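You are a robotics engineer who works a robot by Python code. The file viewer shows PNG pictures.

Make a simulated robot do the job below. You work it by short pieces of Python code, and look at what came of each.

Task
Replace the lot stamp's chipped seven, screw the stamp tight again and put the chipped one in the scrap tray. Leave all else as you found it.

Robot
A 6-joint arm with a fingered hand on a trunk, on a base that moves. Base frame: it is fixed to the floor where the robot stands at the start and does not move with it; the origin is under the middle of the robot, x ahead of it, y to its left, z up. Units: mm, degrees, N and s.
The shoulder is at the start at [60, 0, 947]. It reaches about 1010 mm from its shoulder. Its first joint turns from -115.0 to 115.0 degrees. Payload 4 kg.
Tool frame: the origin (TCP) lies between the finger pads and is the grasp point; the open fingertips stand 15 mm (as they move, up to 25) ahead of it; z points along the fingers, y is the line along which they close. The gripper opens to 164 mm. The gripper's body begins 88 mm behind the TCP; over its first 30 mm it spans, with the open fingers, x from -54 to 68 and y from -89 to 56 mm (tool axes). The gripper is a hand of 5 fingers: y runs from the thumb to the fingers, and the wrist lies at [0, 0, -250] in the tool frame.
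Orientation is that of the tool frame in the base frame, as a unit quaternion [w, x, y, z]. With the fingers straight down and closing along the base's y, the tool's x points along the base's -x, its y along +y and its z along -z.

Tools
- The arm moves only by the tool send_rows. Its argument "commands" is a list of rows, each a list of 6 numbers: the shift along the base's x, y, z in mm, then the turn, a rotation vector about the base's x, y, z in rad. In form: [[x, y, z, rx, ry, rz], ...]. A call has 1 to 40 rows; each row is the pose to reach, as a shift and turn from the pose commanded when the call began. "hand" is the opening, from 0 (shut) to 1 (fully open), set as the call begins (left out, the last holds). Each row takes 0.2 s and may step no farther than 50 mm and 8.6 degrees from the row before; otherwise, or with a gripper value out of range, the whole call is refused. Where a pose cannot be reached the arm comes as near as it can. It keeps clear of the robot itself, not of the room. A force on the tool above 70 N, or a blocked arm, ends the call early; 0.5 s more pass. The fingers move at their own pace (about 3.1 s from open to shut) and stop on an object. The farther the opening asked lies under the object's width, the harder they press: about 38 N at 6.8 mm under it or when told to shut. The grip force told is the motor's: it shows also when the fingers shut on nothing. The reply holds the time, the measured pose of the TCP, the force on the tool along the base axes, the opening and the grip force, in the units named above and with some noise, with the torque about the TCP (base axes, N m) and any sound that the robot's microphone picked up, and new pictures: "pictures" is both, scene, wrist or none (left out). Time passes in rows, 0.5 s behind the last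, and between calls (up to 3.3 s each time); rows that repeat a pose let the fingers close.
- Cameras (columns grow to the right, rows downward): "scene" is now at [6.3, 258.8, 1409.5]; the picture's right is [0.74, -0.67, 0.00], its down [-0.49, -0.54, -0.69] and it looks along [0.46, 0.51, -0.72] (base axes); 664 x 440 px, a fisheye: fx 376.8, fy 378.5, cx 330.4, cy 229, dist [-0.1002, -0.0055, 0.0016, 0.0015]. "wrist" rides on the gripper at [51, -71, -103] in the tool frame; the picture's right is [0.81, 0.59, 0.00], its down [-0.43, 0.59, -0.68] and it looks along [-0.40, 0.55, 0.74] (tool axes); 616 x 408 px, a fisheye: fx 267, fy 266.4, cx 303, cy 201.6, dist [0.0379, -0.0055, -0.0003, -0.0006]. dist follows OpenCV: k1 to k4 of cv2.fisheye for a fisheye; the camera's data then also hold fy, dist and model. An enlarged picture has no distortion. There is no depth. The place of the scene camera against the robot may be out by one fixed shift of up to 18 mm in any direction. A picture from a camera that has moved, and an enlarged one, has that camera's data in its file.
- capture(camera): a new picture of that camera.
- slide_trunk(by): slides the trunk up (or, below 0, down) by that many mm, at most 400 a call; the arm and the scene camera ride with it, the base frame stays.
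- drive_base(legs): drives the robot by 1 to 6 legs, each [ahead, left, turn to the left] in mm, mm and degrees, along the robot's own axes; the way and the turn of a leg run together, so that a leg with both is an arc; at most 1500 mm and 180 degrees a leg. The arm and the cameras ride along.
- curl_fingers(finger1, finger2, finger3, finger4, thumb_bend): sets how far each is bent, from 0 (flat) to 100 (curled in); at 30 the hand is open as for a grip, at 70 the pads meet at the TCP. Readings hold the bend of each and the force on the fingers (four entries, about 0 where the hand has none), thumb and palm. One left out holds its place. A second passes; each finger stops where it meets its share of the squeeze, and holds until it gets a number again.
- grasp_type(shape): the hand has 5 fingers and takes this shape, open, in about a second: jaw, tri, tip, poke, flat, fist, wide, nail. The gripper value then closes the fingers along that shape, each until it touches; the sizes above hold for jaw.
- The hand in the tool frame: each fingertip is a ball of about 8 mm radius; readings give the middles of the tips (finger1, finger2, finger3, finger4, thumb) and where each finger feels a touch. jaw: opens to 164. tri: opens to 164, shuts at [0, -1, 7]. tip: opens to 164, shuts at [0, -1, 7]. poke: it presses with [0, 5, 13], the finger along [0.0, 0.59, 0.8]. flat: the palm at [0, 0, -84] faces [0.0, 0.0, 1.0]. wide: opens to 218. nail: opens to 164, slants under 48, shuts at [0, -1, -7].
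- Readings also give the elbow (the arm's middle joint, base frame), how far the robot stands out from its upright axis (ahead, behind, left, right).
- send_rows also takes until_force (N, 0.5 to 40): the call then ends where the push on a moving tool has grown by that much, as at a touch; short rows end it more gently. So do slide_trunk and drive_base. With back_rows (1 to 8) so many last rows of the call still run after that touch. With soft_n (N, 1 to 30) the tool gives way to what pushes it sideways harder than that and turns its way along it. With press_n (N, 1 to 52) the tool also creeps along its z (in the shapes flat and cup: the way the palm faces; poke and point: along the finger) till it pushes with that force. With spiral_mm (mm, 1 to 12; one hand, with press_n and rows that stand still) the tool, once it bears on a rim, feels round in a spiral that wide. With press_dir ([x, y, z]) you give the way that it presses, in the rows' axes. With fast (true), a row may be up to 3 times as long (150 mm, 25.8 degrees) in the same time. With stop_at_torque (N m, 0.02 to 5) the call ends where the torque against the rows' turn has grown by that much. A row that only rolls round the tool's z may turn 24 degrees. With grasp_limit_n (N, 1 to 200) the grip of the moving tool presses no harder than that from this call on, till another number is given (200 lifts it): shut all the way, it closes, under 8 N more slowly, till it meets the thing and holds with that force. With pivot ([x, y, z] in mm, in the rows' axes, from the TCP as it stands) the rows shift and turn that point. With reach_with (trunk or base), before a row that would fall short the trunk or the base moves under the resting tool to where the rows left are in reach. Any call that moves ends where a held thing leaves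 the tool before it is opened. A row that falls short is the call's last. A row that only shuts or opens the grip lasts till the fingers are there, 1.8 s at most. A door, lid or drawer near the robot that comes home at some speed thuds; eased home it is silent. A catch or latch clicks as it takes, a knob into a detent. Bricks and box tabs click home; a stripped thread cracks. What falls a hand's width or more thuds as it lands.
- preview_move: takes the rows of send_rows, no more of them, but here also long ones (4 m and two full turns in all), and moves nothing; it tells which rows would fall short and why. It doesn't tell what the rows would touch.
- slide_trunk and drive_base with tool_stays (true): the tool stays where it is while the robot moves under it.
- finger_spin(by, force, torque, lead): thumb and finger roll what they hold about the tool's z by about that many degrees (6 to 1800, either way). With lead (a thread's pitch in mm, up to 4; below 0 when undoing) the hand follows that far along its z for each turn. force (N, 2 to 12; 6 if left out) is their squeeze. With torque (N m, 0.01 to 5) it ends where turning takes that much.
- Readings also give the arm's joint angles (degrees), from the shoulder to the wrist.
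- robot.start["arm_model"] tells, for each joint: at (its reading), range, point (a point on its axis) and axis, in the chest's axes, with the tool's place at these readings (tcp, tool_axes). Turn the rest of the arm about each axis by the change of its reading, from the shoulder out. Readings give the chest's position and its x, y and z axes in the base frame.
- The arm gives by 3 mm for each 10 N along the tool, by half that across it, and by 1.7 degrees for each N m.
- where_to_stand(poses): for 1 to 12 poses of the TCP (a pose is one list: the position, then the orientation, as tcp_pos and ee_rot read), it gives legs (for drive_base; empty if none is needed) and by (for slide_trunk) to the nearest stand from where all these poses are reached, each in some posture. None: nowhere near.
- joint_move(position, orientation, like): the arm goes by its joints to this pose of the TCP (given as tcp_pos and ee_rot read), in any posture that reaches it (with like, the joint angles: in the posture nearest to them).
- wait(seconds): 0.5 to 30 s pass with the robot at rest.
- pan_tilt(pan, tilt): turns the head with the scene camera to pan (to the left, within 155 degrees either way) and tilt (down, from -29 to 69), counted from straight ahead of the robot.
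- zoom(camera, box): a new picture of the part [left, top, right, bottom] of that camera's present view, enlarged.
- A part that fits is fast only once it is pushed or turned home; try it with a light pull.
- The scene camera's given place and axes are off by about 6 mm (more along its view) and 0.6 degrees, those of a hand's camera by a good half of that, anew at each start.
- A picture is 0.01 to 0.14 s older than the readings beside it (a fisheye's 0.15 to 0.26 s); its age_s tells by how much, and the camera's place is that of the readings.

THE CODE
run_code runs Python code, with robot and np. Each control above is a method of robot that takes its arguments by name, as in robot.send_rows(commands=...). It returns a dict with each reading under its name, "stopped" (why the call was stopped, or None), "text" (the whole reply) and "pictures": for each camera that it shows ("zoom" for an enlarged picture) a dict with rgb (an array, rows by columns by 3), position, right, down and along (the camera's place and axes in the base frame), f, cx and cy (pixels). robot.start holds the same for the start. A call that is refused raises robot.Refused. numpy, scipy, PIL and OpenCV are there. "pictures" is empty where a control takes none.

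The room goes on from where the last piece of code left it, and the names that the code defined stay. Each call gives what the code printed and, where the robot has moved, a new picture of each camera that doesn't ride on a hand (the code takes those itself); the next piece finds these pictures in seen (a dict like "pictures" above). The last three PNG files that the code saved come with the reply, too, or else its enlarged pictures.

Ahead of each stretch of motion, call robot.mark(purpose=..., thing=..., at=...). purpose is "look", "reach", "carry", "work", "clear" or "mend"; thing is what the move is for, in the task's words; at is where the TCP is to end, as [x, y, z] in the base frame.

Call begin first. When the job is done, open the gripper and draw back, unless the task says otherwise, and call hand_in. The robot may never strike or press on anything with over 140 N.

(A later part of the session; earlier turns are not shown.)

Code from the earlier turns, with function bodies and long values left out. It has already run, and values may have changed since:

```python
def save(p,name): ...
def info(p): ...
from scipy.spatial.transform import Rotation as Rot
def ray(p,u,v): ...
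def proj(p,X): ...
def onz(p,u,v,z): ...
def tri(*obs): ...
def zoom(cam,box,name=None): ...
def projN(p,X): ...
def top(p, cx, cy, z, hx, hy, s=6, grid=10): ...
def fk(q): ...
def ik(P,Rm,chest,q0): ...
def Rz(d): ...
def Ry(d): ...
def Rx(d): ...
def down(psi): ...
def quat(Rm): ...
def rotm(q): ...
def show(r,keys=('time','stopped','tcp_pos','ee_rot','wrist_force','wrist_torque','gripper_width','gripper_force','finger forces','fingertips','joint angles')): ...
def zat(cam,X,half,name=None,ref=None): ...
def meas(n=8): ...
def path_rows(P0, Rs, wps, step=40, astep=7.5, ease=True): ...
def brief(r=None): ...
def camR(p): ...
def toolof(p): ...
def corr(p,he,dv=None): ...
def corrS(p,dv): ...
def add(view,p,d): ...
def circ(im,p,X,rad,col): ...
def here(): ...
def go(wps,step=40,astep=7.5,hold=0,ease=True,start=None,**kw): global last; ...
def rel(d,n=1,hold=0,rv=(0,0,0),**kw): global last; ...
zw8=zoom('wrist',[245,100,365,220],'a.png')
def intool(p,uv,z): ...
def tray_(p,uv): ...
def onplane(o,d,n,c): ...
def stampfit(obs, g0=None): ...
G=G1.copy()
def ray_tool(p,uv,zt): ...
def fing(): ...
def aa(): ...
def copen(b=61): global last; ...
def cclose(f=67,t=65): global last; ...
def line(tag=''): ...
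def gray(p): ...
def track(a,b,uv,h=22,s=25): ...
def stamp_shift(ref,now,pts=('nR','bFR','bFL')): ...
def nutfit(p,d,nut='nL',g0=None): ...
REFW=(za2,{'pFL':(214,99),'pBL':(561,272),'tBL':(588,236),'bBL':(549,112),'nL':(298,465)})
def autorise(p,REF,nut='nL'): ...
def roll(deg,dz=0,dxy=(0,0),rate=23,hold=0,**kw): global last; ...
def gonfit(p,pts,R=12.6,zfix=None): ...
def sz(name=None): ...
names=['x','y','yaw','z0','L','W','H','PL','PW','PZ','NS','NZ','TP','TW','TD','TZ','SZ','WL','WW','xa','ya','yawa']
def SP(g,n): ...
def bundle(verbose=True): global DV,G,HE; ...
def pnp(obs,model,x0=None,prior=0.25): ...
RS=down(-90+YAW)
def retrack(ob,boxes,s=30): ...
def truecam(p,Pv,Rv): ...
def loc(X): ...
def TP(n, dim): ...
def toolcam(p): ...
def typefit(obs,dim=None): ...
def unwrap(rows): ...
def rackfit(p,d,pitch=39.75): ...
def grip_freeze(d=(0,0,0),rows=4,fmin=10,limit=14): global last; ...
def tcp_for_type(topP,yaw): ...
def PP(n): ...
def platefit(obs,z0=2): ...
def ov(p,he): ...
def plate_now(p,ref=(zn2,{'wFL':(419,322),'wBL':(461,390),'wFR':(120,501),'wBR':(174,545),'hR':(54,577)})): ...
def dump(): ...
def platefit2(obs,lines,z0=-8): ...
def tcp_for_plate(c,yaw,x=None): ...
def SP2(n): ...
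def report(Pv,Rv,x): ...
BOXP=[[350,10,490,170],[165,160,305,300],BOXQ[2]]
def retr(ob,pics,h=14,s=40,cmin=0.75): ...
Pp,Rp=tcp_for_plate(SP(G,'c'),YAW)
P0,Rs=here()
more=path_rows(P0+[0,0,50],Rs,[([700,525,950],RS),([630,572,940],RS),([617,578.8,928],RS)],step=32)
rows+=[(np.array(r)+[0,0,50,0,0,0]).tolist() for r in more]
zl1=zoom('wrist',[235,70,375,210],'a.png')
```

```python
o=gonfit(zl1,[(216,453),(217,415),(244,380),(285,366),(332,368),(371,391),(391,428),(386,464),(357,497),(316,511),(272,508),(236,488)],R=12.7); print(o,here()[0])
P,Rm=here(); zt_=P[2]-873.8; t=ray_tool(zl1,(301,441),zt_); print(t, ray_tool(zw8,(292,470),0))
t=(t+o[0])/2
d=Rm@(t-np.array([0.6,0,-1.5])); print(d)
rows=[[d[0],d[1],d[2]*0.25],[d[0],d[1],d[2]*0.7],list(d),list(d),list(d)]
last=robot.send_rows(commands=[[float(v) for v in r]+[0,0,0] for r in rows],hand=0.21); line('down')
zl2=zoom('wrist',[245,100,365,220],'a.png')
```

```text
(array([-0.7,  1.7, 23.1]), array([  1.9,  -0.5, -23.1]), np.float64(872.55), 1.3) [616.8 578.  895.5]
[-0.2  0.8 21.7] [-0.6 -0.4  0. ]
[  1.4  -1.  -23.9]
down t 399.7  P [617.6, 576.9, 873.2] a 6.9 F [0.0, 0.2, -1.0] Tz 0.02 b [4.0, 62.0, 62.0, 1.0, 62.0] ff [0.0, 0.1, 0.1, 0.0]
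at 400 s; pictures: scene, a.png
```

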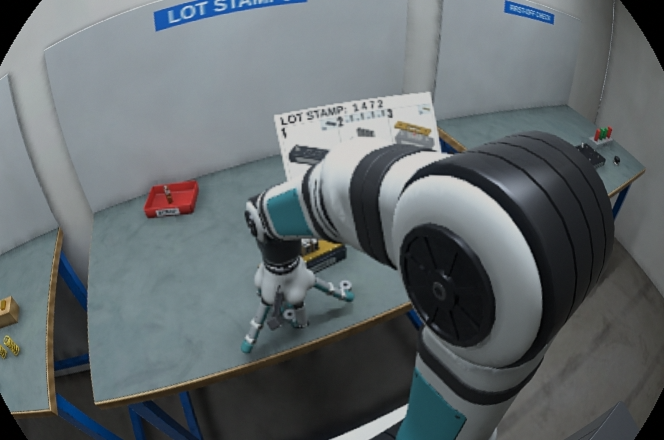

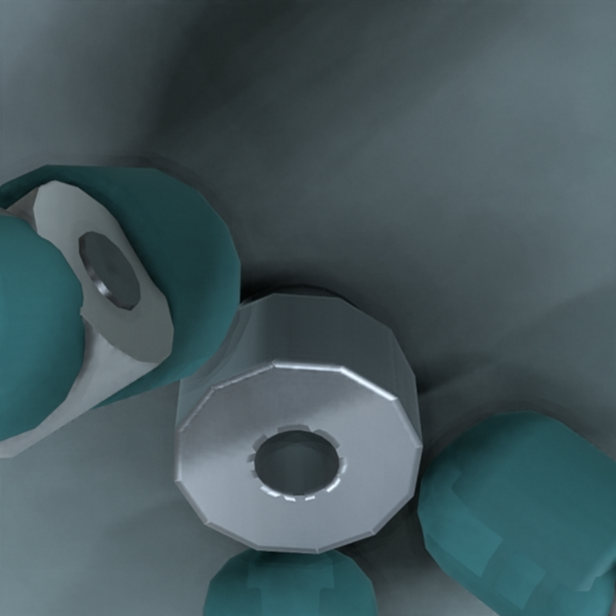

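```python
grip_freeze((0,0.4,-0.5),rows=4)
robot.mark(purpose='carry',thing="the stamp's left nut",at=[723.9,572.7,922])
SL=SP(G,'sL'); print(SL)
go([([620,578,905],RS),([650,577,942],down(-68)),([700,574,950],down(-38)),([SL[0],SL[1],940],down(-24))],step=24,hold=3); line('hover')
zl3=zoom('wrist',[245,100,365,220],'a.png'); zl4=zoom('wrist',[215,20,395,200],'b.png'); zS6=zat('scene',[724,560,915],30,'c.png')
```

```text
close t 401.6  P [617.4, 578.1, 872.2] a 6.9 F [-0.4, -0.3, 0.5] Tz -0.04 b [19.0, 65.0, 65.0, 20.0, 65.0] ff [7.5, 7.6, 0.0, 11.5] 
freeze t 402.5  P [617.4, 578.1, 872.2] a 6.9 F [0.3, -1.3, -0.4] Tz -0.01 b [13.0, 65.0, 65.0, 16.0, 65.0] ff [7.4, 7.4, 0.0, 11.5] 
13.2 [[103.8, -33.6, -3.2], [10.6, 14.6, 6.1], [-11.2, 14.5, 5.3], [-101.1, -33.7, -2.3], [0.2, -16.9, 6.1]] [None, [7.0, 9.8, 6.2], [-6.8, 11.2, 6.5], None, [0.3, -11.9, 6.4]]
[723.9 572.7 910.9]
hover t 406.0  P [724.4, 574.1, 939.7] a 66.0 F [0.4, 0.2, -0.7] Tz 0.0 b [13.0, 65.0, 65.0, 14.0, 65.0] ff [7.5, 7.5, 0.0, 11.5]
at 406 s; pictures: scene, a.png, b.png, c.png
```

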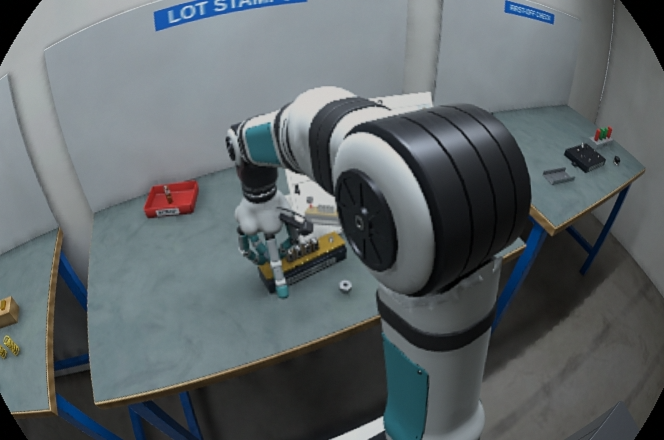

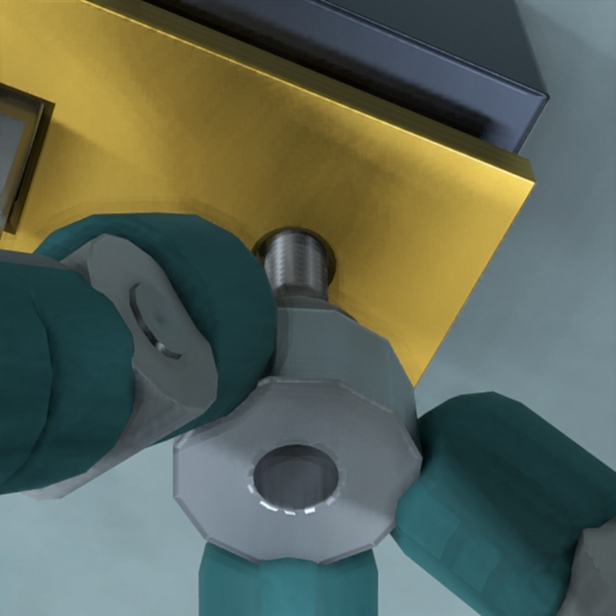

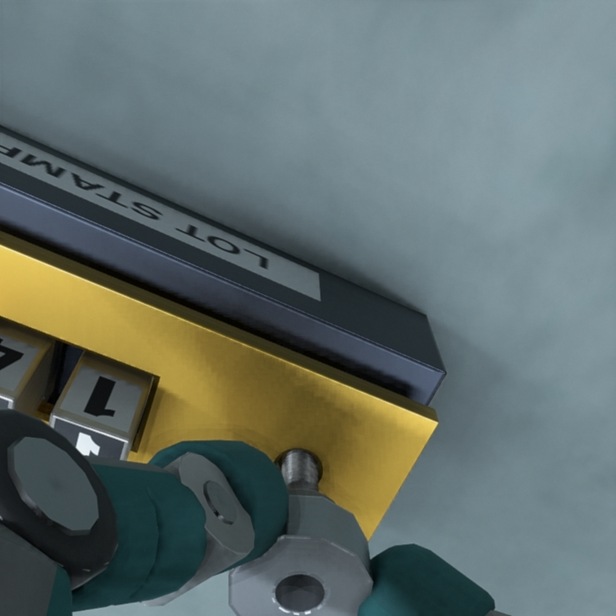

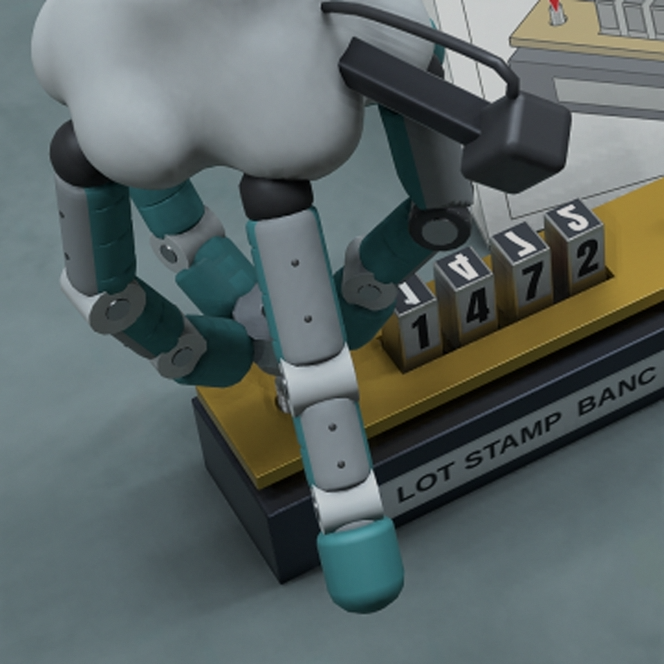

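```python
obL=[(zl3,{'pFL':(534,182),'tFL':(548,96),'wFL':(54,104),'hL':(295,261)}),(zl4,{'bFL':(426,314),'tFL':(445,372),'pFL':(438,421),'wFL':(159,376),'1FL':(130,436),'1FR':(51,415)})]
Pv,Rv,e=pnp(obL,lambda n:SP(G,n)); print(Pv,Rot.from_matrix(Rv@down(-24).T).as_rotvec(degrees=True),e,here()[0])
Pb,Rb,eb=pnp([(p,{n:uv for n,uv in d.items() if n[0] in 'bt1'}) for p,d in obL],lambda n:SP(G,n)); print('block only',Pb,eb)
o=gonfit(zl3,[(175,497),(176,440),(275,379),(337,381),(395,408),(421,457),(374,547),(320,563),(254,561),(206,540)],R=12.7); print(o, ray_tool(zl3,(296,478),-1.5))
NT=(o[0]+ray_tool(zl3,(296,478),-1.5))/2
print('nut foot',loc(Pv+Rv@(NT+[0,0,19.4])),'stud',loc(SL))
```

```text
[723.7 573.2 939.3] [-0.1  0.  -0.5] 1.7 [723.5 573.7 940. ]
block only [723.9 573.3 938.6] 1.6
(array([ 0.3, -0.8, -2. ]), array([-0.5, -0.6,  2. ]), np.float64(942.32), 2.3) [-0.1 -0.3 -1.5]
nut foot [-0.4 71.7 67.8] stud [-0.  71.6 57. ]
at 406 s; pictures: none, as the robot has not moved
```

```python
import inspect
line('now'); dump()
pw=robot.capture(camera='wrist')['pictures']['wrist']; save(pw,'w.png')
z1=zoom('wrist',[245,100,365,220],'z1.png')
z2=sz('z2.png')
```

```text
now t 406.0  P [724.4, 574.1, 939.7] a 66.0 F [0.4, 0.2, -0.7] Tz 0.0 b [13.0, 65.0, 65.0, 14.0, 65.0] ff [7.5, 7.5, 0.0, 11.5] 
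   mean [0.26, 0.05, -0.64] w 90.5 g 13.5 ff [0.1, 7.5, 7.5, 0.0, 11.5, 0.1] 
   tips [[103.8, -33.6, -3.2], [10.6, 14.6, 6.1], [-11.2, 14.5, 5.3], [-103.5, -33.8, -4.2], [0.2, -16.9, 6.1]] 
   touch [None, [7.4, 10.3, 6.0], [-7.0, 11.2, 6.6], None, [0.2, -12.2, 6.1]]
at 406 s; pictures: w.png, z1.png, z2.png
```

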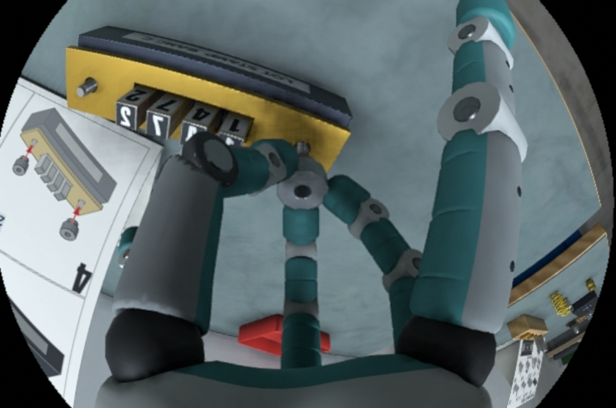

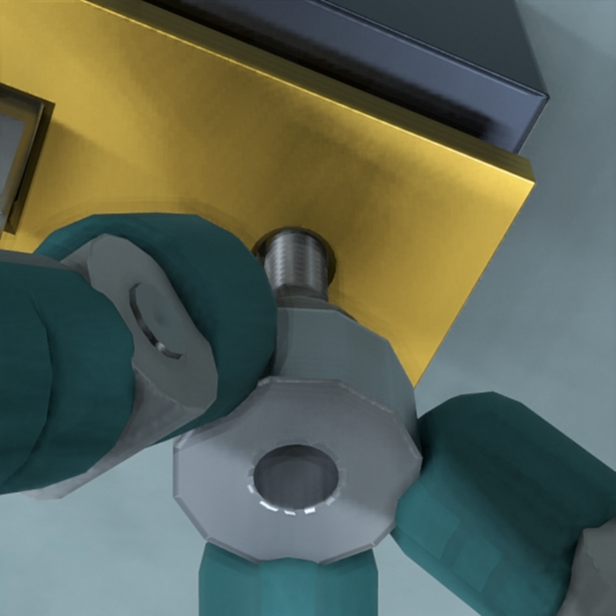

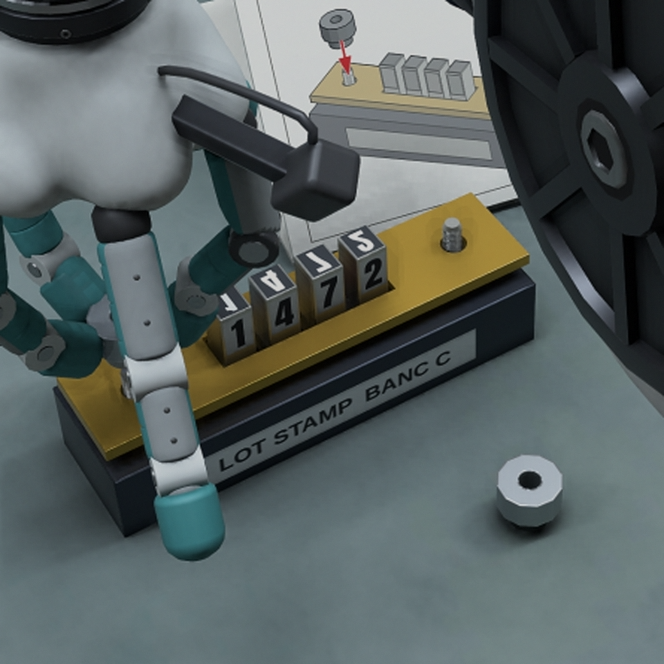

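```python
robot.mark(purpose='carry',thing='left thumb nut',at=[724,573,922])
rows=[[0.2,-0.05,-4,0,0,0],[0.4,-0.1,-8,0,0,0]]+[[0.4,-0.1,-z,0,0,0] for z in (10,12,14,15.5,17,18,19,20)]
last=robot.send_rows(commands=rows,until_force=3); line('down'); dump(); print(last['text'][:300])
pw=robot.capture(camera='wrist')['pictures']['wrist']; save(pw,'w.png')
z1=zoom('wrist',[245,100,365,220],'z1.png')
z2=sz('z2.png')
```

```text
down t 408.9 stopped in row 10: the force on the tool changed by as much as was asked; the commanded pose now lies on the row's line, as far along as the tool got P [725.5, 575.4, 921.6] a 66.0 F [-1.6, 0.4, 0.5] Tz -0.02 b [13.0, 65.0, 66.0, 14.0, 65.0] ff [8.7, 7.5, 0.0, 12.5] 
   mean None w 90.4 g 14.0 ff [0.0, 8.7, 7.5, 0.0, 12.5, 0.1] 
   tips [[103.8, -33.6, -3.2], [11.4, 14.4, 5.7], [-9.3, 14.3, 5.6], [-103.5, -33.8, -4.2], [0.2, -16.9, 6.1]] 
   touch [None, [7.8, 9.8, 6.3], [-6.4, 9.6, 5.4], None, [-0.3, -12.1, 6.5]]
time: 408.9
tcp_pos: [725.5, 575.4, 921.6]
ee_rot: [-0.002, 0.208, 0.978, 0.0]
wrist_force: [-1.6, 0.4, 0.5]
wrist_torque: [-0.01, 0.02, -0.02]
gripper_width: 90.4
gripper_force: 14.0
shape: fingers
bend: [13.0, 65.0, 66.0, 14.0, 65.0]
finger forces: [0.0, 8.7, 7.5, 0.0, 12.5, 0.1]
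fingertips: [[103
at 409 s; pictures: scene, w.png, z1.png, z2.png
```

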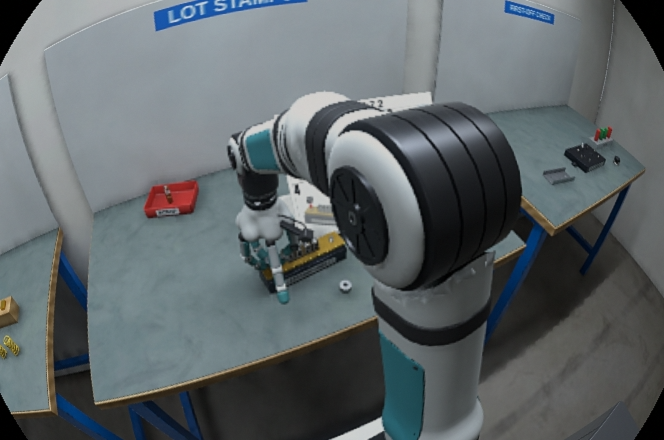

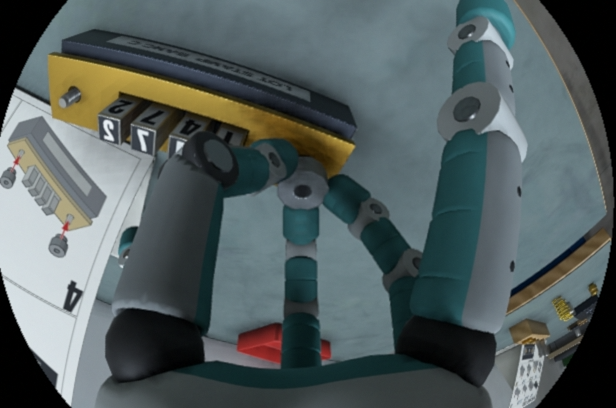

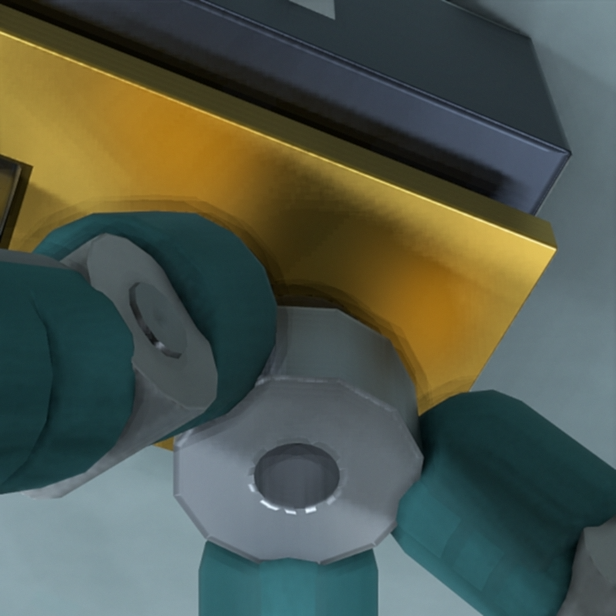

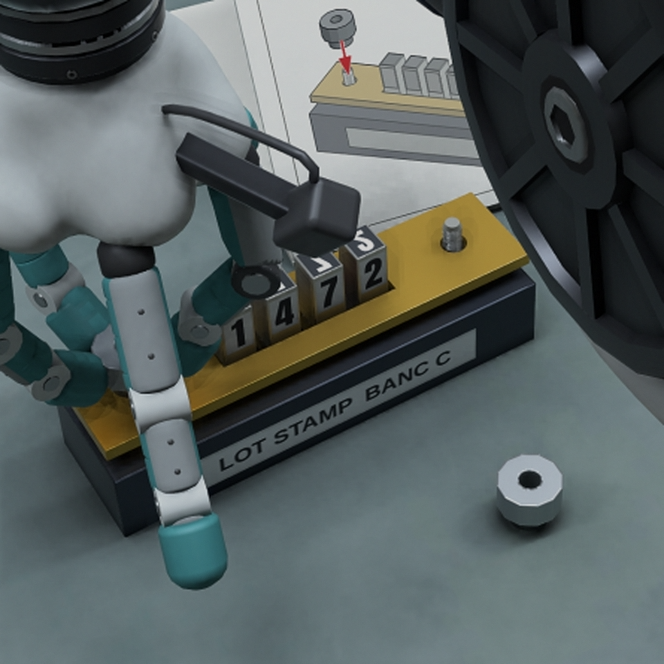

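```python
zA=zoom('wrist',[30,20,150,140],'zA.png')
zB=zoom('wrist',[260,70,380,190],'zB.png')
pw=robot.capture(camera='wrist')['pictures']['wrist']
for n in ['pFL','pFR','sR','hR','tFL','tFR','bFL','bFR','pBR']:
    print(n,np.round(proj(corr(zA,HE),SP(G,n))),np.round(proj(corr(zB,HE),SP(G,n))))
print(dict(zip(names,np.round(G,1))))
print(REFW[1])
```

```text
pFL [767. 632.] [466. 409.]
pFR [187. 400.] [-1702.  -457.]
sR [281. 524.] [-1352.     8.]
hR [313. 515.] [-1231.   -27.]
tFL [770. 607.] [477. 315.]
tFR [223. 374.] [-1565.  -552.]
bFL [760. 578.] [439. 209.]
bFR [318. 380.] [-1212.  -531.]
pBR [255. 549.] [-1446.   100.]
{'x': np.float64(732.5), 'y': np.float64(501.6), 'yaw': np.float64(6.9), 'z0': np.float64(853.9), 'L': np.float64(188.8), 'W': np.float64(55.3), 'H': np.float64(32.7), 'PL': np.float64(188.5), 'PW': np.float64(43.2), 'PZ': np.float64(45.3), 'NS': np.float64(143.2), 'NZ': np.float64(64.7), 'TP': np.float64(19.8), 'TW': np.float64(13.3), 'TD': np.float64(14.4), 'TZ': np.float64(68.8), 'SZ': np.float64(57.0), 'WL': np.float64(76.5), 'WW': np.float64(18.2), 'xa': np.float64(720.6), 'ya': np.float64(502.2), 'yawa': np.float64(-0.8)}
{'pFL': (214, 99), 'pBL': (561, 272), 'tBL': (588, 236), 'bBL': (549, 112), 'nL': (298, 465)}
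at 409 s; pictures: zA.png, zB.png
```

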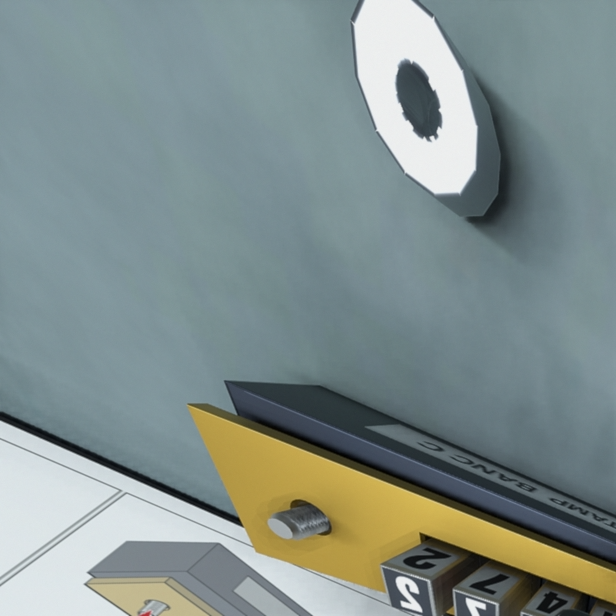

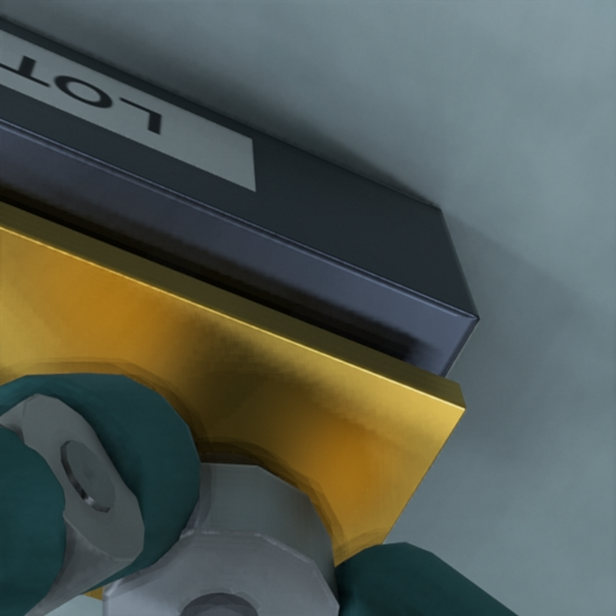

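```python
obs=[(zA,{'pFR':(188,405),'sR':(281,527),'tFR':(225,381),'bFR':(321,386),'pBR':(256,552)}),(zB,{'pFL':(465,408),'tFL':(478,317),'bFL':(441,208)})]
Pt,Rt,rms=pnp(obs,lambda n:SP(G,n)); print(Pt,rms,Rot.from_matrix(Rt@down(-90).T).as_rotvec(degrees=True))
nt=ray_tool(z1,(297,473),-1.7); print('nut top tool',nt)
X=Pt+Rt@nt; print('nut top',X,loc(X),'seated',loc(SP(G,'nL')))
print(here()[0],toolof(zA)[0])
```

```text
[724.5 573.7 922.4] 1.1 [-0.1  0.3 65.5]
nut top tool [ 0.4 -0.9 -1.7]
nut top [723.7 573.1 924.1] [-0.1 72.  70.2] seated [-0.  71.6 64.7]
[724.9 574.5 922.3] [724.3 573.5 923. ]
at 409 s; pictures: none, as the robot has not moved
```

```python
robot.mark(purpose='work',thing='left thumb nut',at=[724,574,921])
roll(-24,rate=6,hold=2,press_n=4); line('turn'); dump()
z1=zoom('wrist',[245,100,365,220],'z1.png')
pw=robot.capture(camera='wrist')['pictures']['wrist']; save(pw,'w.png')
z2=sz('z2.png')
```

```text
turn t 410.2  P [725.2, 575.2, 921.3] a 42.0 F [-0.4, 0.3, 3.4] Tz 0.06 b [13.0, 65.0, 66.0, 14.0, 65.0] ff [8.7, 7.9, 0.0, 12.8] 
   mean [-0.02, 0.33, 4.08] w 90.5 g 14.9 ff [0.0, 8.7, 7.9, 0.0, 12.8, 0.0] 
   tips [[103.8, -33.6, -3.2], [11.9, 14.2, 5.9], [-9.3, 14.3, 5.6], [-103.5, -33.8, -4.2], [0.2, -16.9, 6.1]] 
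   touch [None, [8.0, 10.2, 6.1], [-6.2, 9.9, 6.3], None, [0.7, -12.7, 6.1]]
at 410 s; pictures: scene, z1.png, w.png, z2.png
```

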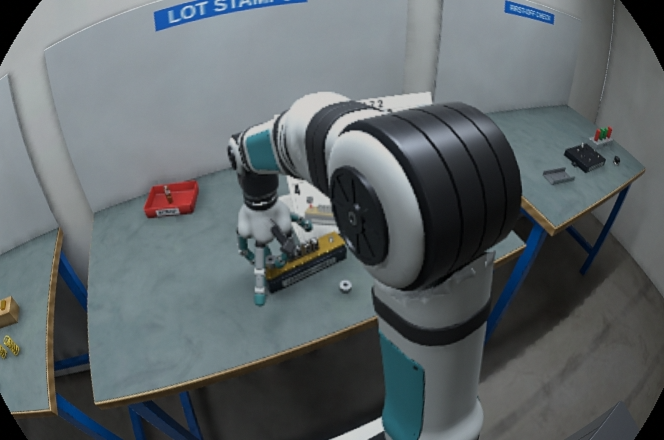

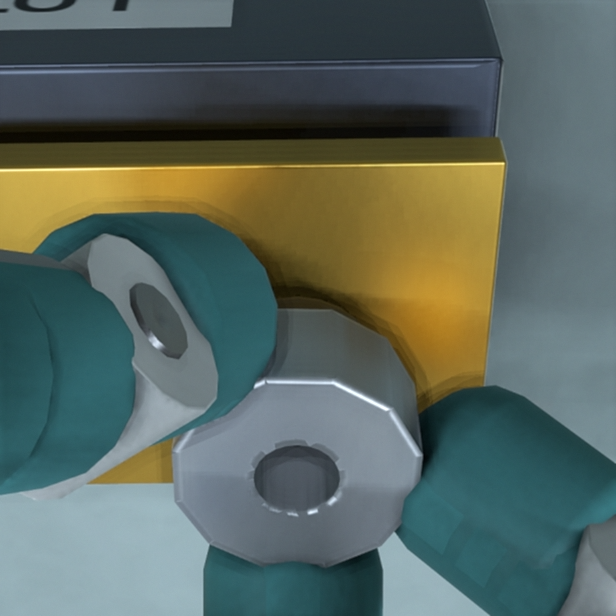

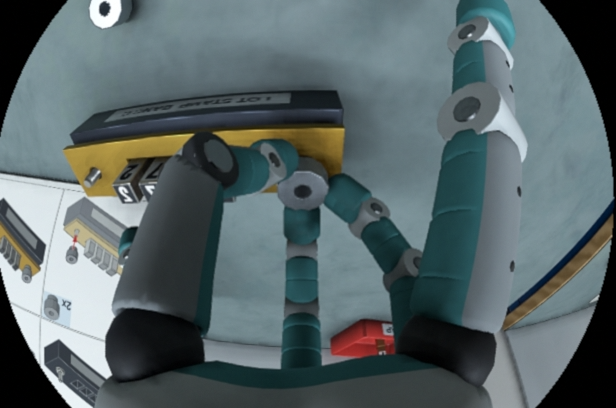

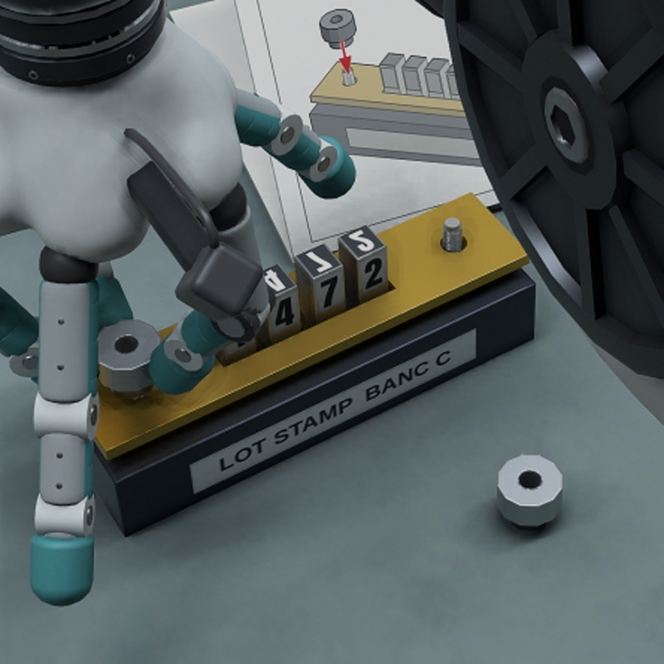

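```python
robot.mark(purpose='work',thing='left thumb nut',at=[724,574,921])
last=robot.curl_fingers(finger1=0,finger4=0,finger2=61,finger3=61,thumb_bend=61); line('open')
z0=zoom('wrist',[245,100,365,220],'z0.png')
if max(last['bend'][0],last['bend'][3])<4 and max(last['finger forces'])<1.5:
    roll(66-aa(),dz=0.3,grasp_limit_n=16); line('back')
    cclose(67,66); line('close'); dump()
    z1=zoom('wrist',[245,100,365,220],'z1.png')
```

```text
open t 411.5  P [723.6, 574.0, 920.5] a 42.2 F [-1.1, 0.3, -0.7] Tz -0.03 b [1.0, 61.0, 61.0, 0.0, 61.0] ff [0.0, 0.0, 0.1, 0.1] 
back t 412.3  P [724.9, 573.5, 921.1] a 66.1 F [0.2, -1.5, -1.3] Tz 0.0 b [0.0, 61.0, 61.0, 0.0, 61.0] ff [0.1, 0.1, 0.1, 0.0] 
close t 413.6  P [724.0, 572.1, 920.1] a 65.8 F [0.2, -2.5, 1.4] Tz -0.01 b [0.0, 63.0, 63.0, 0.0, 67.0] ff [3.3, 3.2, 0.0, 7.5] 
   mean [-0.02, -0.72, 0.86] w 100.1 g 7.0 ff [0.1, 3.3, 3.2, 0.0, 7.5, 0.0] 
   tips [[111.6, -36.5, -10.7], [11.7, 16.5, 9.1], [-10.6, 16.1, 8.5], [-111.8, -35.9, -11.7], [-0.3, -16.7, 7.6]] 
   touch [None, [10.6, 12.0, 9.2], [-7.7, 10.6, 9.6], None, [0.9, -10.6, 8.6]]
at 414 s; pictures: scene, z0.png, z1.png
```

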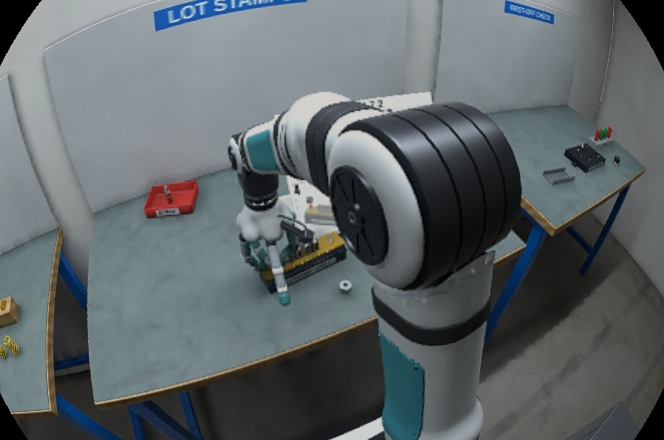

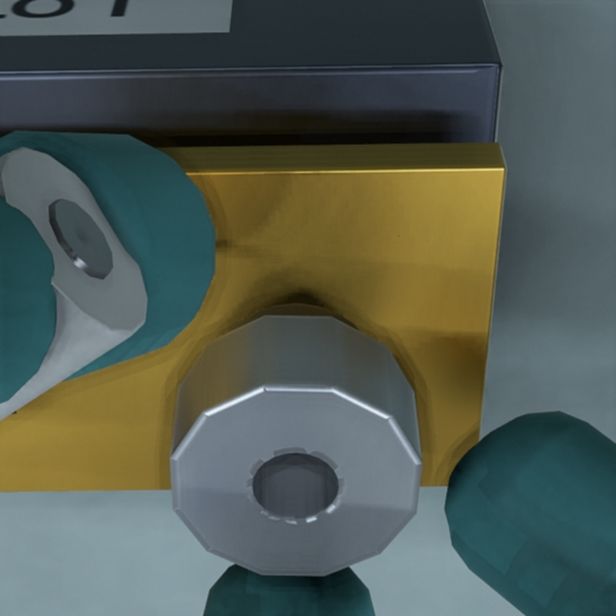

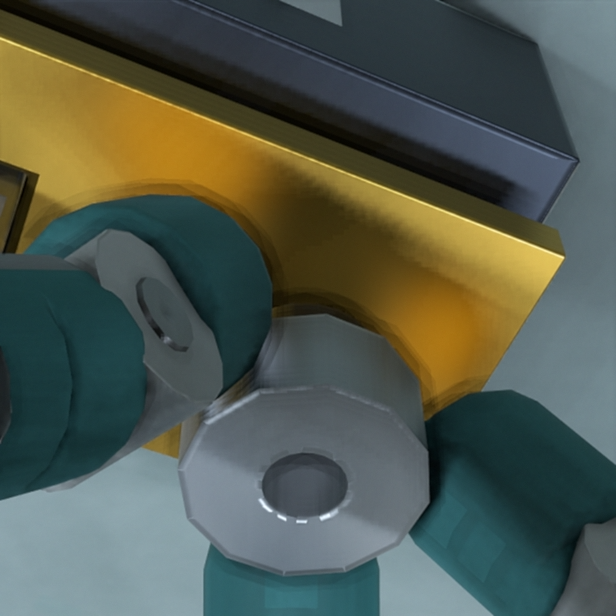

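```python
roll(-82,dz=-0.5,hold=2,stop_at_torque=0.2); line('turn'); dump()
z1=zoom('wrist',[245,100,365,220],'z1.png')
print(autorise(z1,REFW))
pw=robot.capture(camera='wrist')['pictures']['wrist']; save(pw,'w.png')
z2=sz('z2.png')
```

```text
turn t 414.9  P [724.7, 574.1, 920.3] a -16.5 F [-1.9, -2.6, 0.2] Tz 0.06 b [0.0, 63.0, 64.0, 0.0, 66.0] ff [3.0, 3.9, 0.0, 8.1] 
   mean [-2.46, -1.49, -0.47] w 99.8 g 7.9 ff [0.0, 3.0, 3.9, 0.0, 8.1, 0.0] 
   tips [[111.6, -36.5, -10.7], [12.1, 14.5, 9.2], [-10.8, 15.1, 9.1], [-111.8, -35.9, -11.7], [-1.1, -18.5, 7.0]] 
   touch [None, [9.1, 10.7, 8.1], [-7.9, 9.2, 8.6], None, [1.0, -13.9, 6.6]]
(('rise 4.59 rms 1.2 nut top in tool', array([ 0.4, -0.6, -2.8]), 'base', array([-0.5,  0.6,  2.8]), array([731.2, 501.2,   6.5, 854. ])), 5)
at 415 s; pictures: scene, z1.png, w.png, z2.png
```

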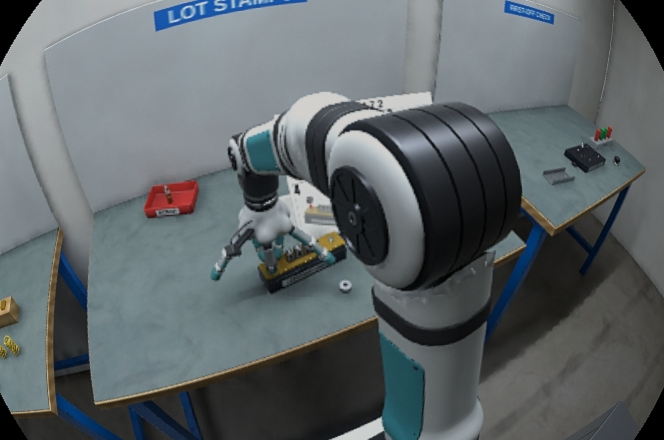

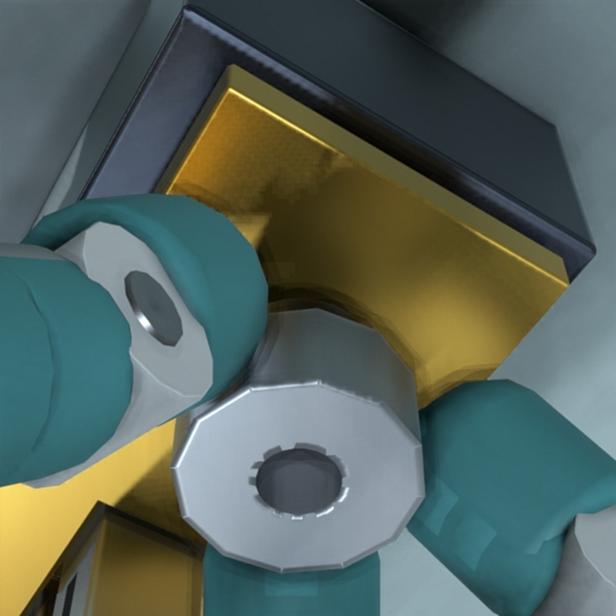

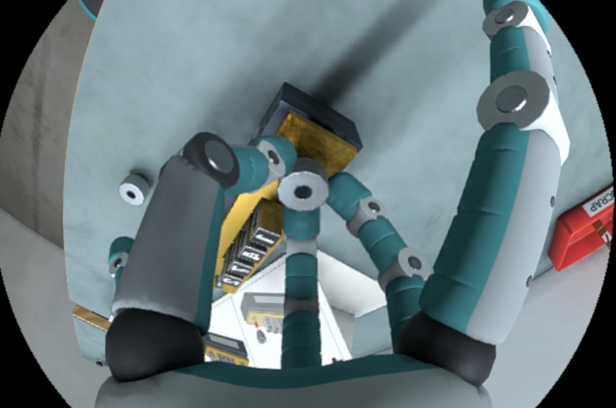

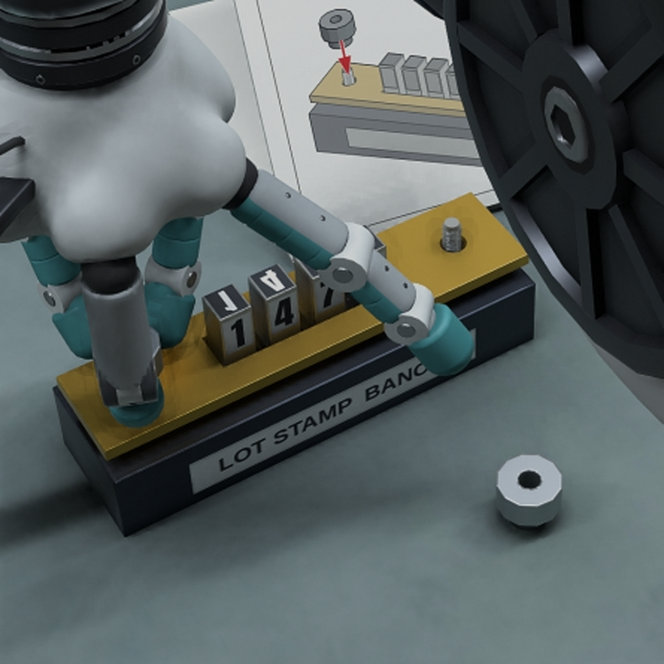

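```python
def stroke(hi,lo,REF,nut,dz=-0.1,tq=0.2,name='z1.png'):
    copen(61)
    roll(hi-aa(),dz=0.15)
    cclose(67,66); g=list(last['finger forces'][1:5]); a0=aa()
    roll(lo-aa(),dz=dz-0.15,hold=1,stop_at_torque=tq); line('turn %.0f'%(aa()-a0))
    z=zoom('wrist',[245,100,365,220],name)
    try:
        r=autorise(z,REF,nut); print('    ',r[0][0],r[0][1],r[0][3],r[1],g)
    except Exception as e: print('    no fit',e)
    return last['stopped']
for i in range(5):
    if stroke(66,-16,REFW,'nL'): break
z2=sz('z2.png')
```

```text
turn -81 t 420.0  P [724.0, 573.3, 920.7] a -15.8 F [-0.8, 3.6, -0.4] Tz -0.02 b [0.0, 64.0, 64.0, 0.0, 66.0] ff [5.1, 5.4, 0.0, 9.1] 
     rise 4.22 rms 1.3 nut top in tool [-0.3 -1.1 -2.5] [-1.1  0.   2.5] 5 [3.2, 3.7, 0.1, 8.3]
turn -82 t 425.1  P [725.5, 573.3, 919.9] a -15.9 F [-0.5, -0.1, 1.5] Tz 0.02 b [0.0, 64.0, 65.0, 0.0, 66.0] ff [3.9, 3.3, 0.1, 5.1] 
     rise 4.00 rms 1.3 nut top in tool [ 0.8 -1.2 -3.4] [-0.9  1.1  3.4] 5 [3.0, 3.2, 0.1, 6.5]
turn -82 t 430.0  P [723.4, 573.1, 920.9] a -16.0 F [-2.4, 1.2, 0.6] Tz 0.03 b [0.0, 63.0, 64.0, 0.0, 66.0] ff [3.4, 3.2, 0.1, 6.9] 
     rise 4.04 rms 1.6 nut top in tool [ 0.1  0.4 -1.9] [0.4 0.  1.9] 5 [2.7, 3.0, 0.0, 4.8]
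turn -82 t 435.3  P [724.7, 573.0, 920.6] a -16.3 F [-0.9, 0.2, 1.8] Tz 0.01 b [0.0, 64.0, 65.0, 0.0, 66.0] ff [4.0, 5.9, 0.0, 8.5] 
     rise 3.58 rms 1.3 nut top in tool [ 0.2 -1.5 -1.8] [-1.4  0.6  1.8] 5 [3.1, 3.0, 0.0, 5.2]
turn -82 t 440.6  P [723.6, 571.1, 920.3] a -16.4 F [-3.0, 0.2, 0.7] Tz 0.04 b [0.0, 63.0, 65.0, 0.0, 65.0] ff [3.0, 5.2, 0.1, 9.9] 
     rise 3.61 rms 2.3 nut top in tool [ 0.8 -0.5 -2.3] [-0.3  0.9  2.3] 5 [2.9, 4.4, 0.1, 8.1]
at 441 s; pictures: scene, z1.png, z2.png
```

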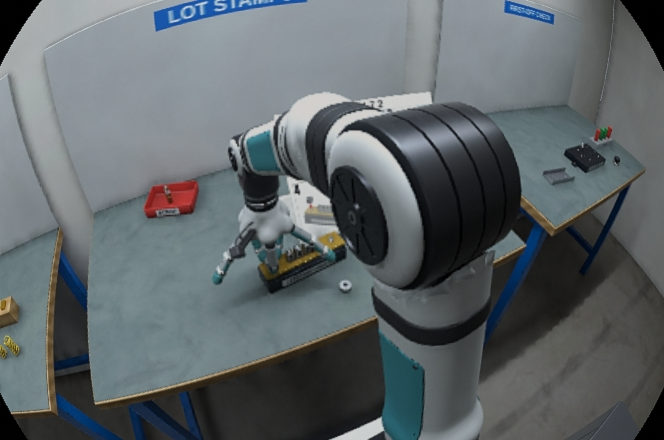

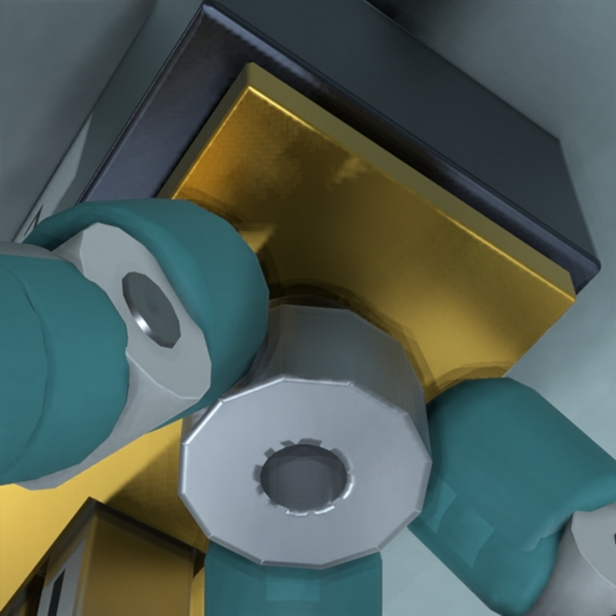

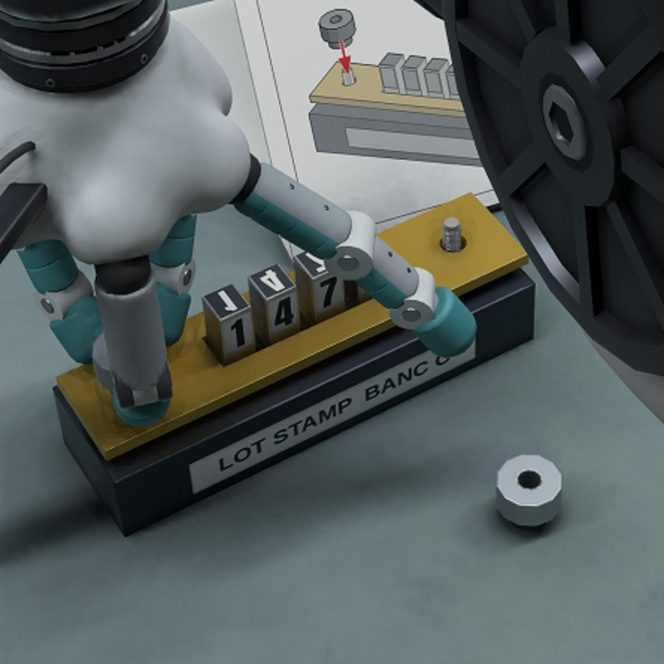

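```python
for i in range(9):
    if stroke(66,-16,REFW,'nL',dz=-0.13): break
z2=sz('z2.png')
```

```text
turn -82 t 445.5  P [724.0, 573.8, 920.8] a -16.2 F [-2.9, 0.4, 0.8] Tz 0.02 b [0.0, 63.0, 64.0, 0.0, 66.0] ff [3.6, 3.3, 0.0, 7.8] 
     rise 3.27 rms 1.3 nut top in tool [ 0.   0.3 -1.5] [ 0.3 -0.1  1.5] 5 [3.0, 3.4, 0.1, 5.2]
turn -82 t 450.4  P [726.0, 575.2, 918.6] a -16.3 F [2.3, 0.2, 1.8] Tz 0.02 b [0.0, 64.0, 64.0, 0.0, 65.0] ff [6.1, 4.9, 0.0, 6.6] 
     rise 2.96 rms 1.6 nut top in tool [-0.8 -0.9 -1.4] [-1.1 -0.6  1.4] 5 [3.3, 3.3, 0.0, 5.4]
turn -82 t 455.3  P [723.2, 574.5, 920.2] a -16.2 F [-2.5, 0.3, 2.9] Tz 0.04 b [0.0, 63.0, 64.0, 0.0, 66.0] ff [4.1, 3.7, 0.0, 8.9] 
     rise 2.55 rms 1.5 nut top in tool [-0.2 -0.1 -0.7] [-0.1 -0.2  0.7] 5 [3.3, 3.2, 0.1, 6.1]
turn -82 t 460.4  P [723.1, 573.6, 919.9] a -15.9 F [-1.9, -0.1, 2.1] Tz 0.03 b [0.0, 63.0, 64.0, 0.0, 66.0] ff [4.1, 4.7, 0.0, 9.9] 
     rise 2.32 rms 2.2 nut top in tool [ 0.5  0.2 -1. ] [0.4 0.4 1. ] 5 [3.0, 2.9, 0.0, 6.6]
turn -82 t 465.5  P [724.3, 575.6, 918.4] a -16.1 F [1.6, 2.0, 1.7] Tz 0.06 b [0.0, 65.0, 64.0, 0.0, 66.0] ff [5.9, 6.7, 0.1, 8.9] 
     rise 1.97 rms 1.3 nut top in tool [-0.8 -1.4 -2.3] [-1.6 -0.4  2.3] 5 [3.5, 4.4, 0.0, 9.1]
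turn -82 t 470.8  P [723.4, 573.3, 916.9] a -16.3 F [-2.1, -0.1, -0.4] Tz 0.05 b [0.0, 64.0, 64.0, 0.0, 65.0] ff [5.7, 5.3, 0.1, 9.6] 
     rise 1.87 rms 1.5 nut top in tool [-0.1 -0.2 -2.4] [-0.3 -0.1  2.4] 5 [4.6, 3.7, 0.0, 8.6]
turn -82 t 476.0  P [724.9, 574.4, 920.0] a -15.9 F [0.3, 0.1, 3.9] Tz 0.0 b [0.0, 64.0, 65.0, 0.0, 66.0] ff [3.7, 3.2, 0.0, 4.0] 
     rise 1.28 rms 1.3 nut top in tool [-0.  -0.5 -0.7] [-0.5  0.1  0.7] 5 [2.9, 2.6, 0.1, 4.9]
turn -82 t 481.2  P [723.1, 572.2, 917.0] a -15.9 F [-3.2, -2.5, 0.1] Tz 0.03 b [0.0, 63.0, 65.0, 0.0, 65.0] ff [3.8, 5.8, 0.0, 10.1] 
     rise 5.39 rms 15.9 nut top in tool [-0.2  2.5  1.4] [ 2.4 -0.9 -1.4] 5 [4.3, 4.5, 0.1, 7.2]
turn -82 t 486.1  P [724.2, 575.2, 918.1] a -16.0 F [0.5, -0.7, 1.9] Tz 0.03 b [0.0, 64.0, 64.0, 0.0, 66.0] ff [3.8, 6.6, 0.1, 9.6] 
     rise 1.13 rms 1.6 nut top in tool [-0.2 -0.3 -0.7] [-0.4 -0.1  0.7] 5 [2.8, 2.9, 0.0, 8.3]
at 486 s; pictures: scene, z1.png, z2.png
```

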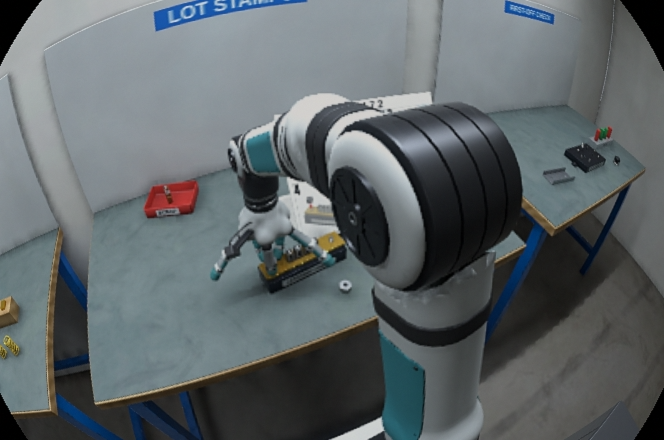

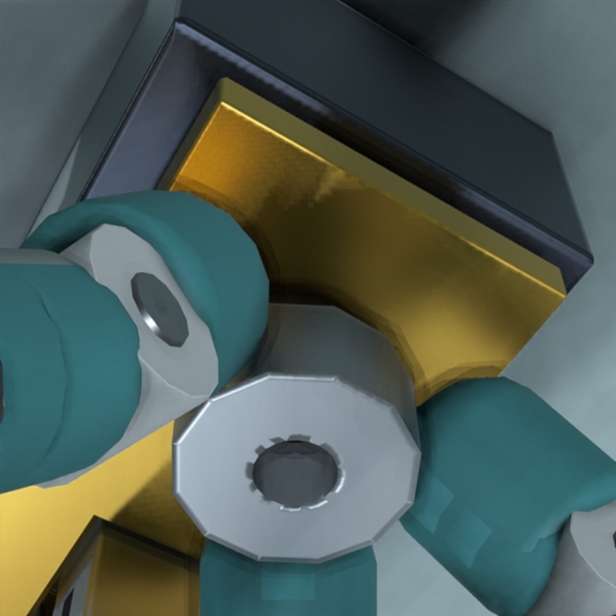

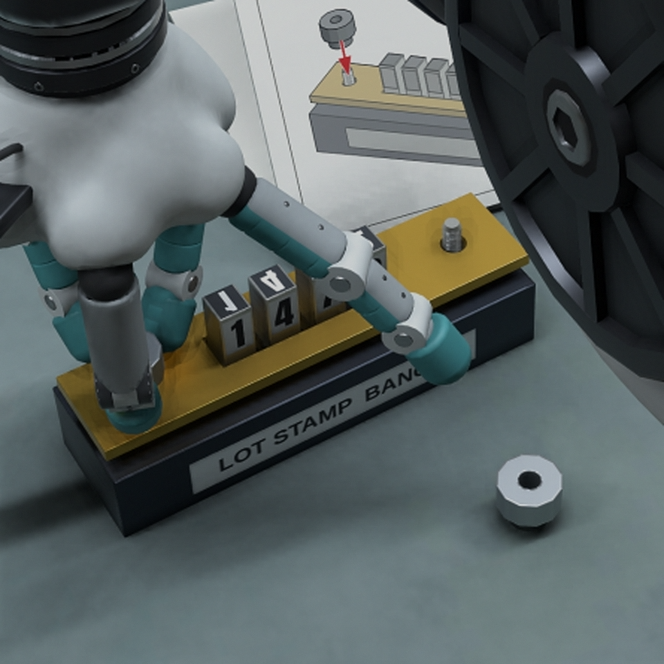

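```python
def stroke(hi,lo,REF,nut,dz=-0.1,tq=0.2,name='z1.png',rate=23):
    copen(61)
    roll(hi-aa(),dz=0.15)
    cclose(67,66); g=list(last['finger forces'][1:5]); a0=aa()
    roll(lo-aa(),dz=dz-0.15,hold=1,stop_at_torque=tq,rate=rate); line('turn %.0f'%(aa()-a0))
    z=zoom('wrist',[245,100,365,220],name)
    try:
        r=autorise(z,REF,nut); print('    ',r[0][0],r[0][1],r[0][3],r[1],g)
    except Exception as e: print('    no fit',e)
    return last['stopped'] or last['wrist_torque'][2]>0.11
for i in range(5):
    if stroke(66,-16,REFW,'nL',dz=0.05,rate=(23 if i<2 else 14),tq=0.18): break
dump()
z2=sz('z2.png')
```

```text
turn -82 t 491.0  P [724.8, 573.3, 917.9] a -16.4 F [1.5, 4.8, 0.9] Tz 0.0 b [0.0, 65.0, 65.0, 0.0, 65.0] ff [5.4, 5.3, 0.1, 6.9] 
     rise 0.57 rms 1.3 nut top in tool [-0.3 -1.6 -1.6] [-1.6  0.1  1.6] 5 [3.0, 2.9, 0.0, 4.8]
turn -82 t 496.0  P [724.1, 574.1, 917.1] a -16.3 F [0.8, 2.8, 0.2] Tz 0.0 b [0.0, 65.0, 65.0, 0.0, 66.0] ff [5.9, 5.9, 0.0, 7.9] 
     rise 0.09 rms 1.3 nut top in tool [-0.8 -0.9 -1.4] [-1.1 -0.5  1.4] 5 [3.2, 2.5, 0.1, 5.2]
turn -82 t 501.5  P [724.5, 571.7, 917.3] a -15.9 F [0.0, 1.0, 0.1] Tz 0.02 b [0.0, 64.0, 65.0, 0.0, 66.0] ff [4.7, 2.9, 0.0, 4.4] 
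     rise 0.15 rms 1.4 nut top in tool [ 0.1 -1.1 -1. ] [-1.1  0.4  1. ] 5 [3.9, 3.5, 0.1, 5.0]
turn -82 t 506.9  P [725.0, 572.3, 917.6] a -15.8 F [-1.4, -0.7, -0.4] Tz 0.11 b [0.0, 64.0, 65.0, 0.0, 64.0] ff [4.2, 6.0, 0.0, 7.3] 
     rise 0.15 rms 1.3 nut top in tool [ 0.3 -1.7 -0.6] [-1.5  0.7  0.6] 5 [3.0, 3.3, 0.0, 5.7]
turn -82 t 512.6  P [724.1, 572.0, 918.5] a -15.8 F [-2.5, -1.5, 0.3] Tz 0.11 b [0.0, 65.0, 66.0, 0.0, 65.0] ff [5.7, 4.9, 0.0, 7.5] 
     rise 0.42 rms 1.4 nut top in tool [ 0.9 -1.5 -0.8] [-1.2  1.3  0.8] 5 [3.0, 2.7, 0.1, 5.9]
   mean None w 99.9 g 8.8 ff [0.0, 5.7, 4.9, 0.0, 7.5, 0.0] 
   tips [[111.6, -36.5, -10.7], [16.4, 10.1, 7.6], [-9.3, 13.3, 7.0], [-111.8, -35.9, -11.7], [-0.7, -18.9, 7.0]] 
   touch [None, [11.1, 7.2, 8.0], [-5.8, 9.1, 6.3], None, [1.9, -13.0, 7.0]]
at 513 s; pictures: scene, z1.png, z2.png
```

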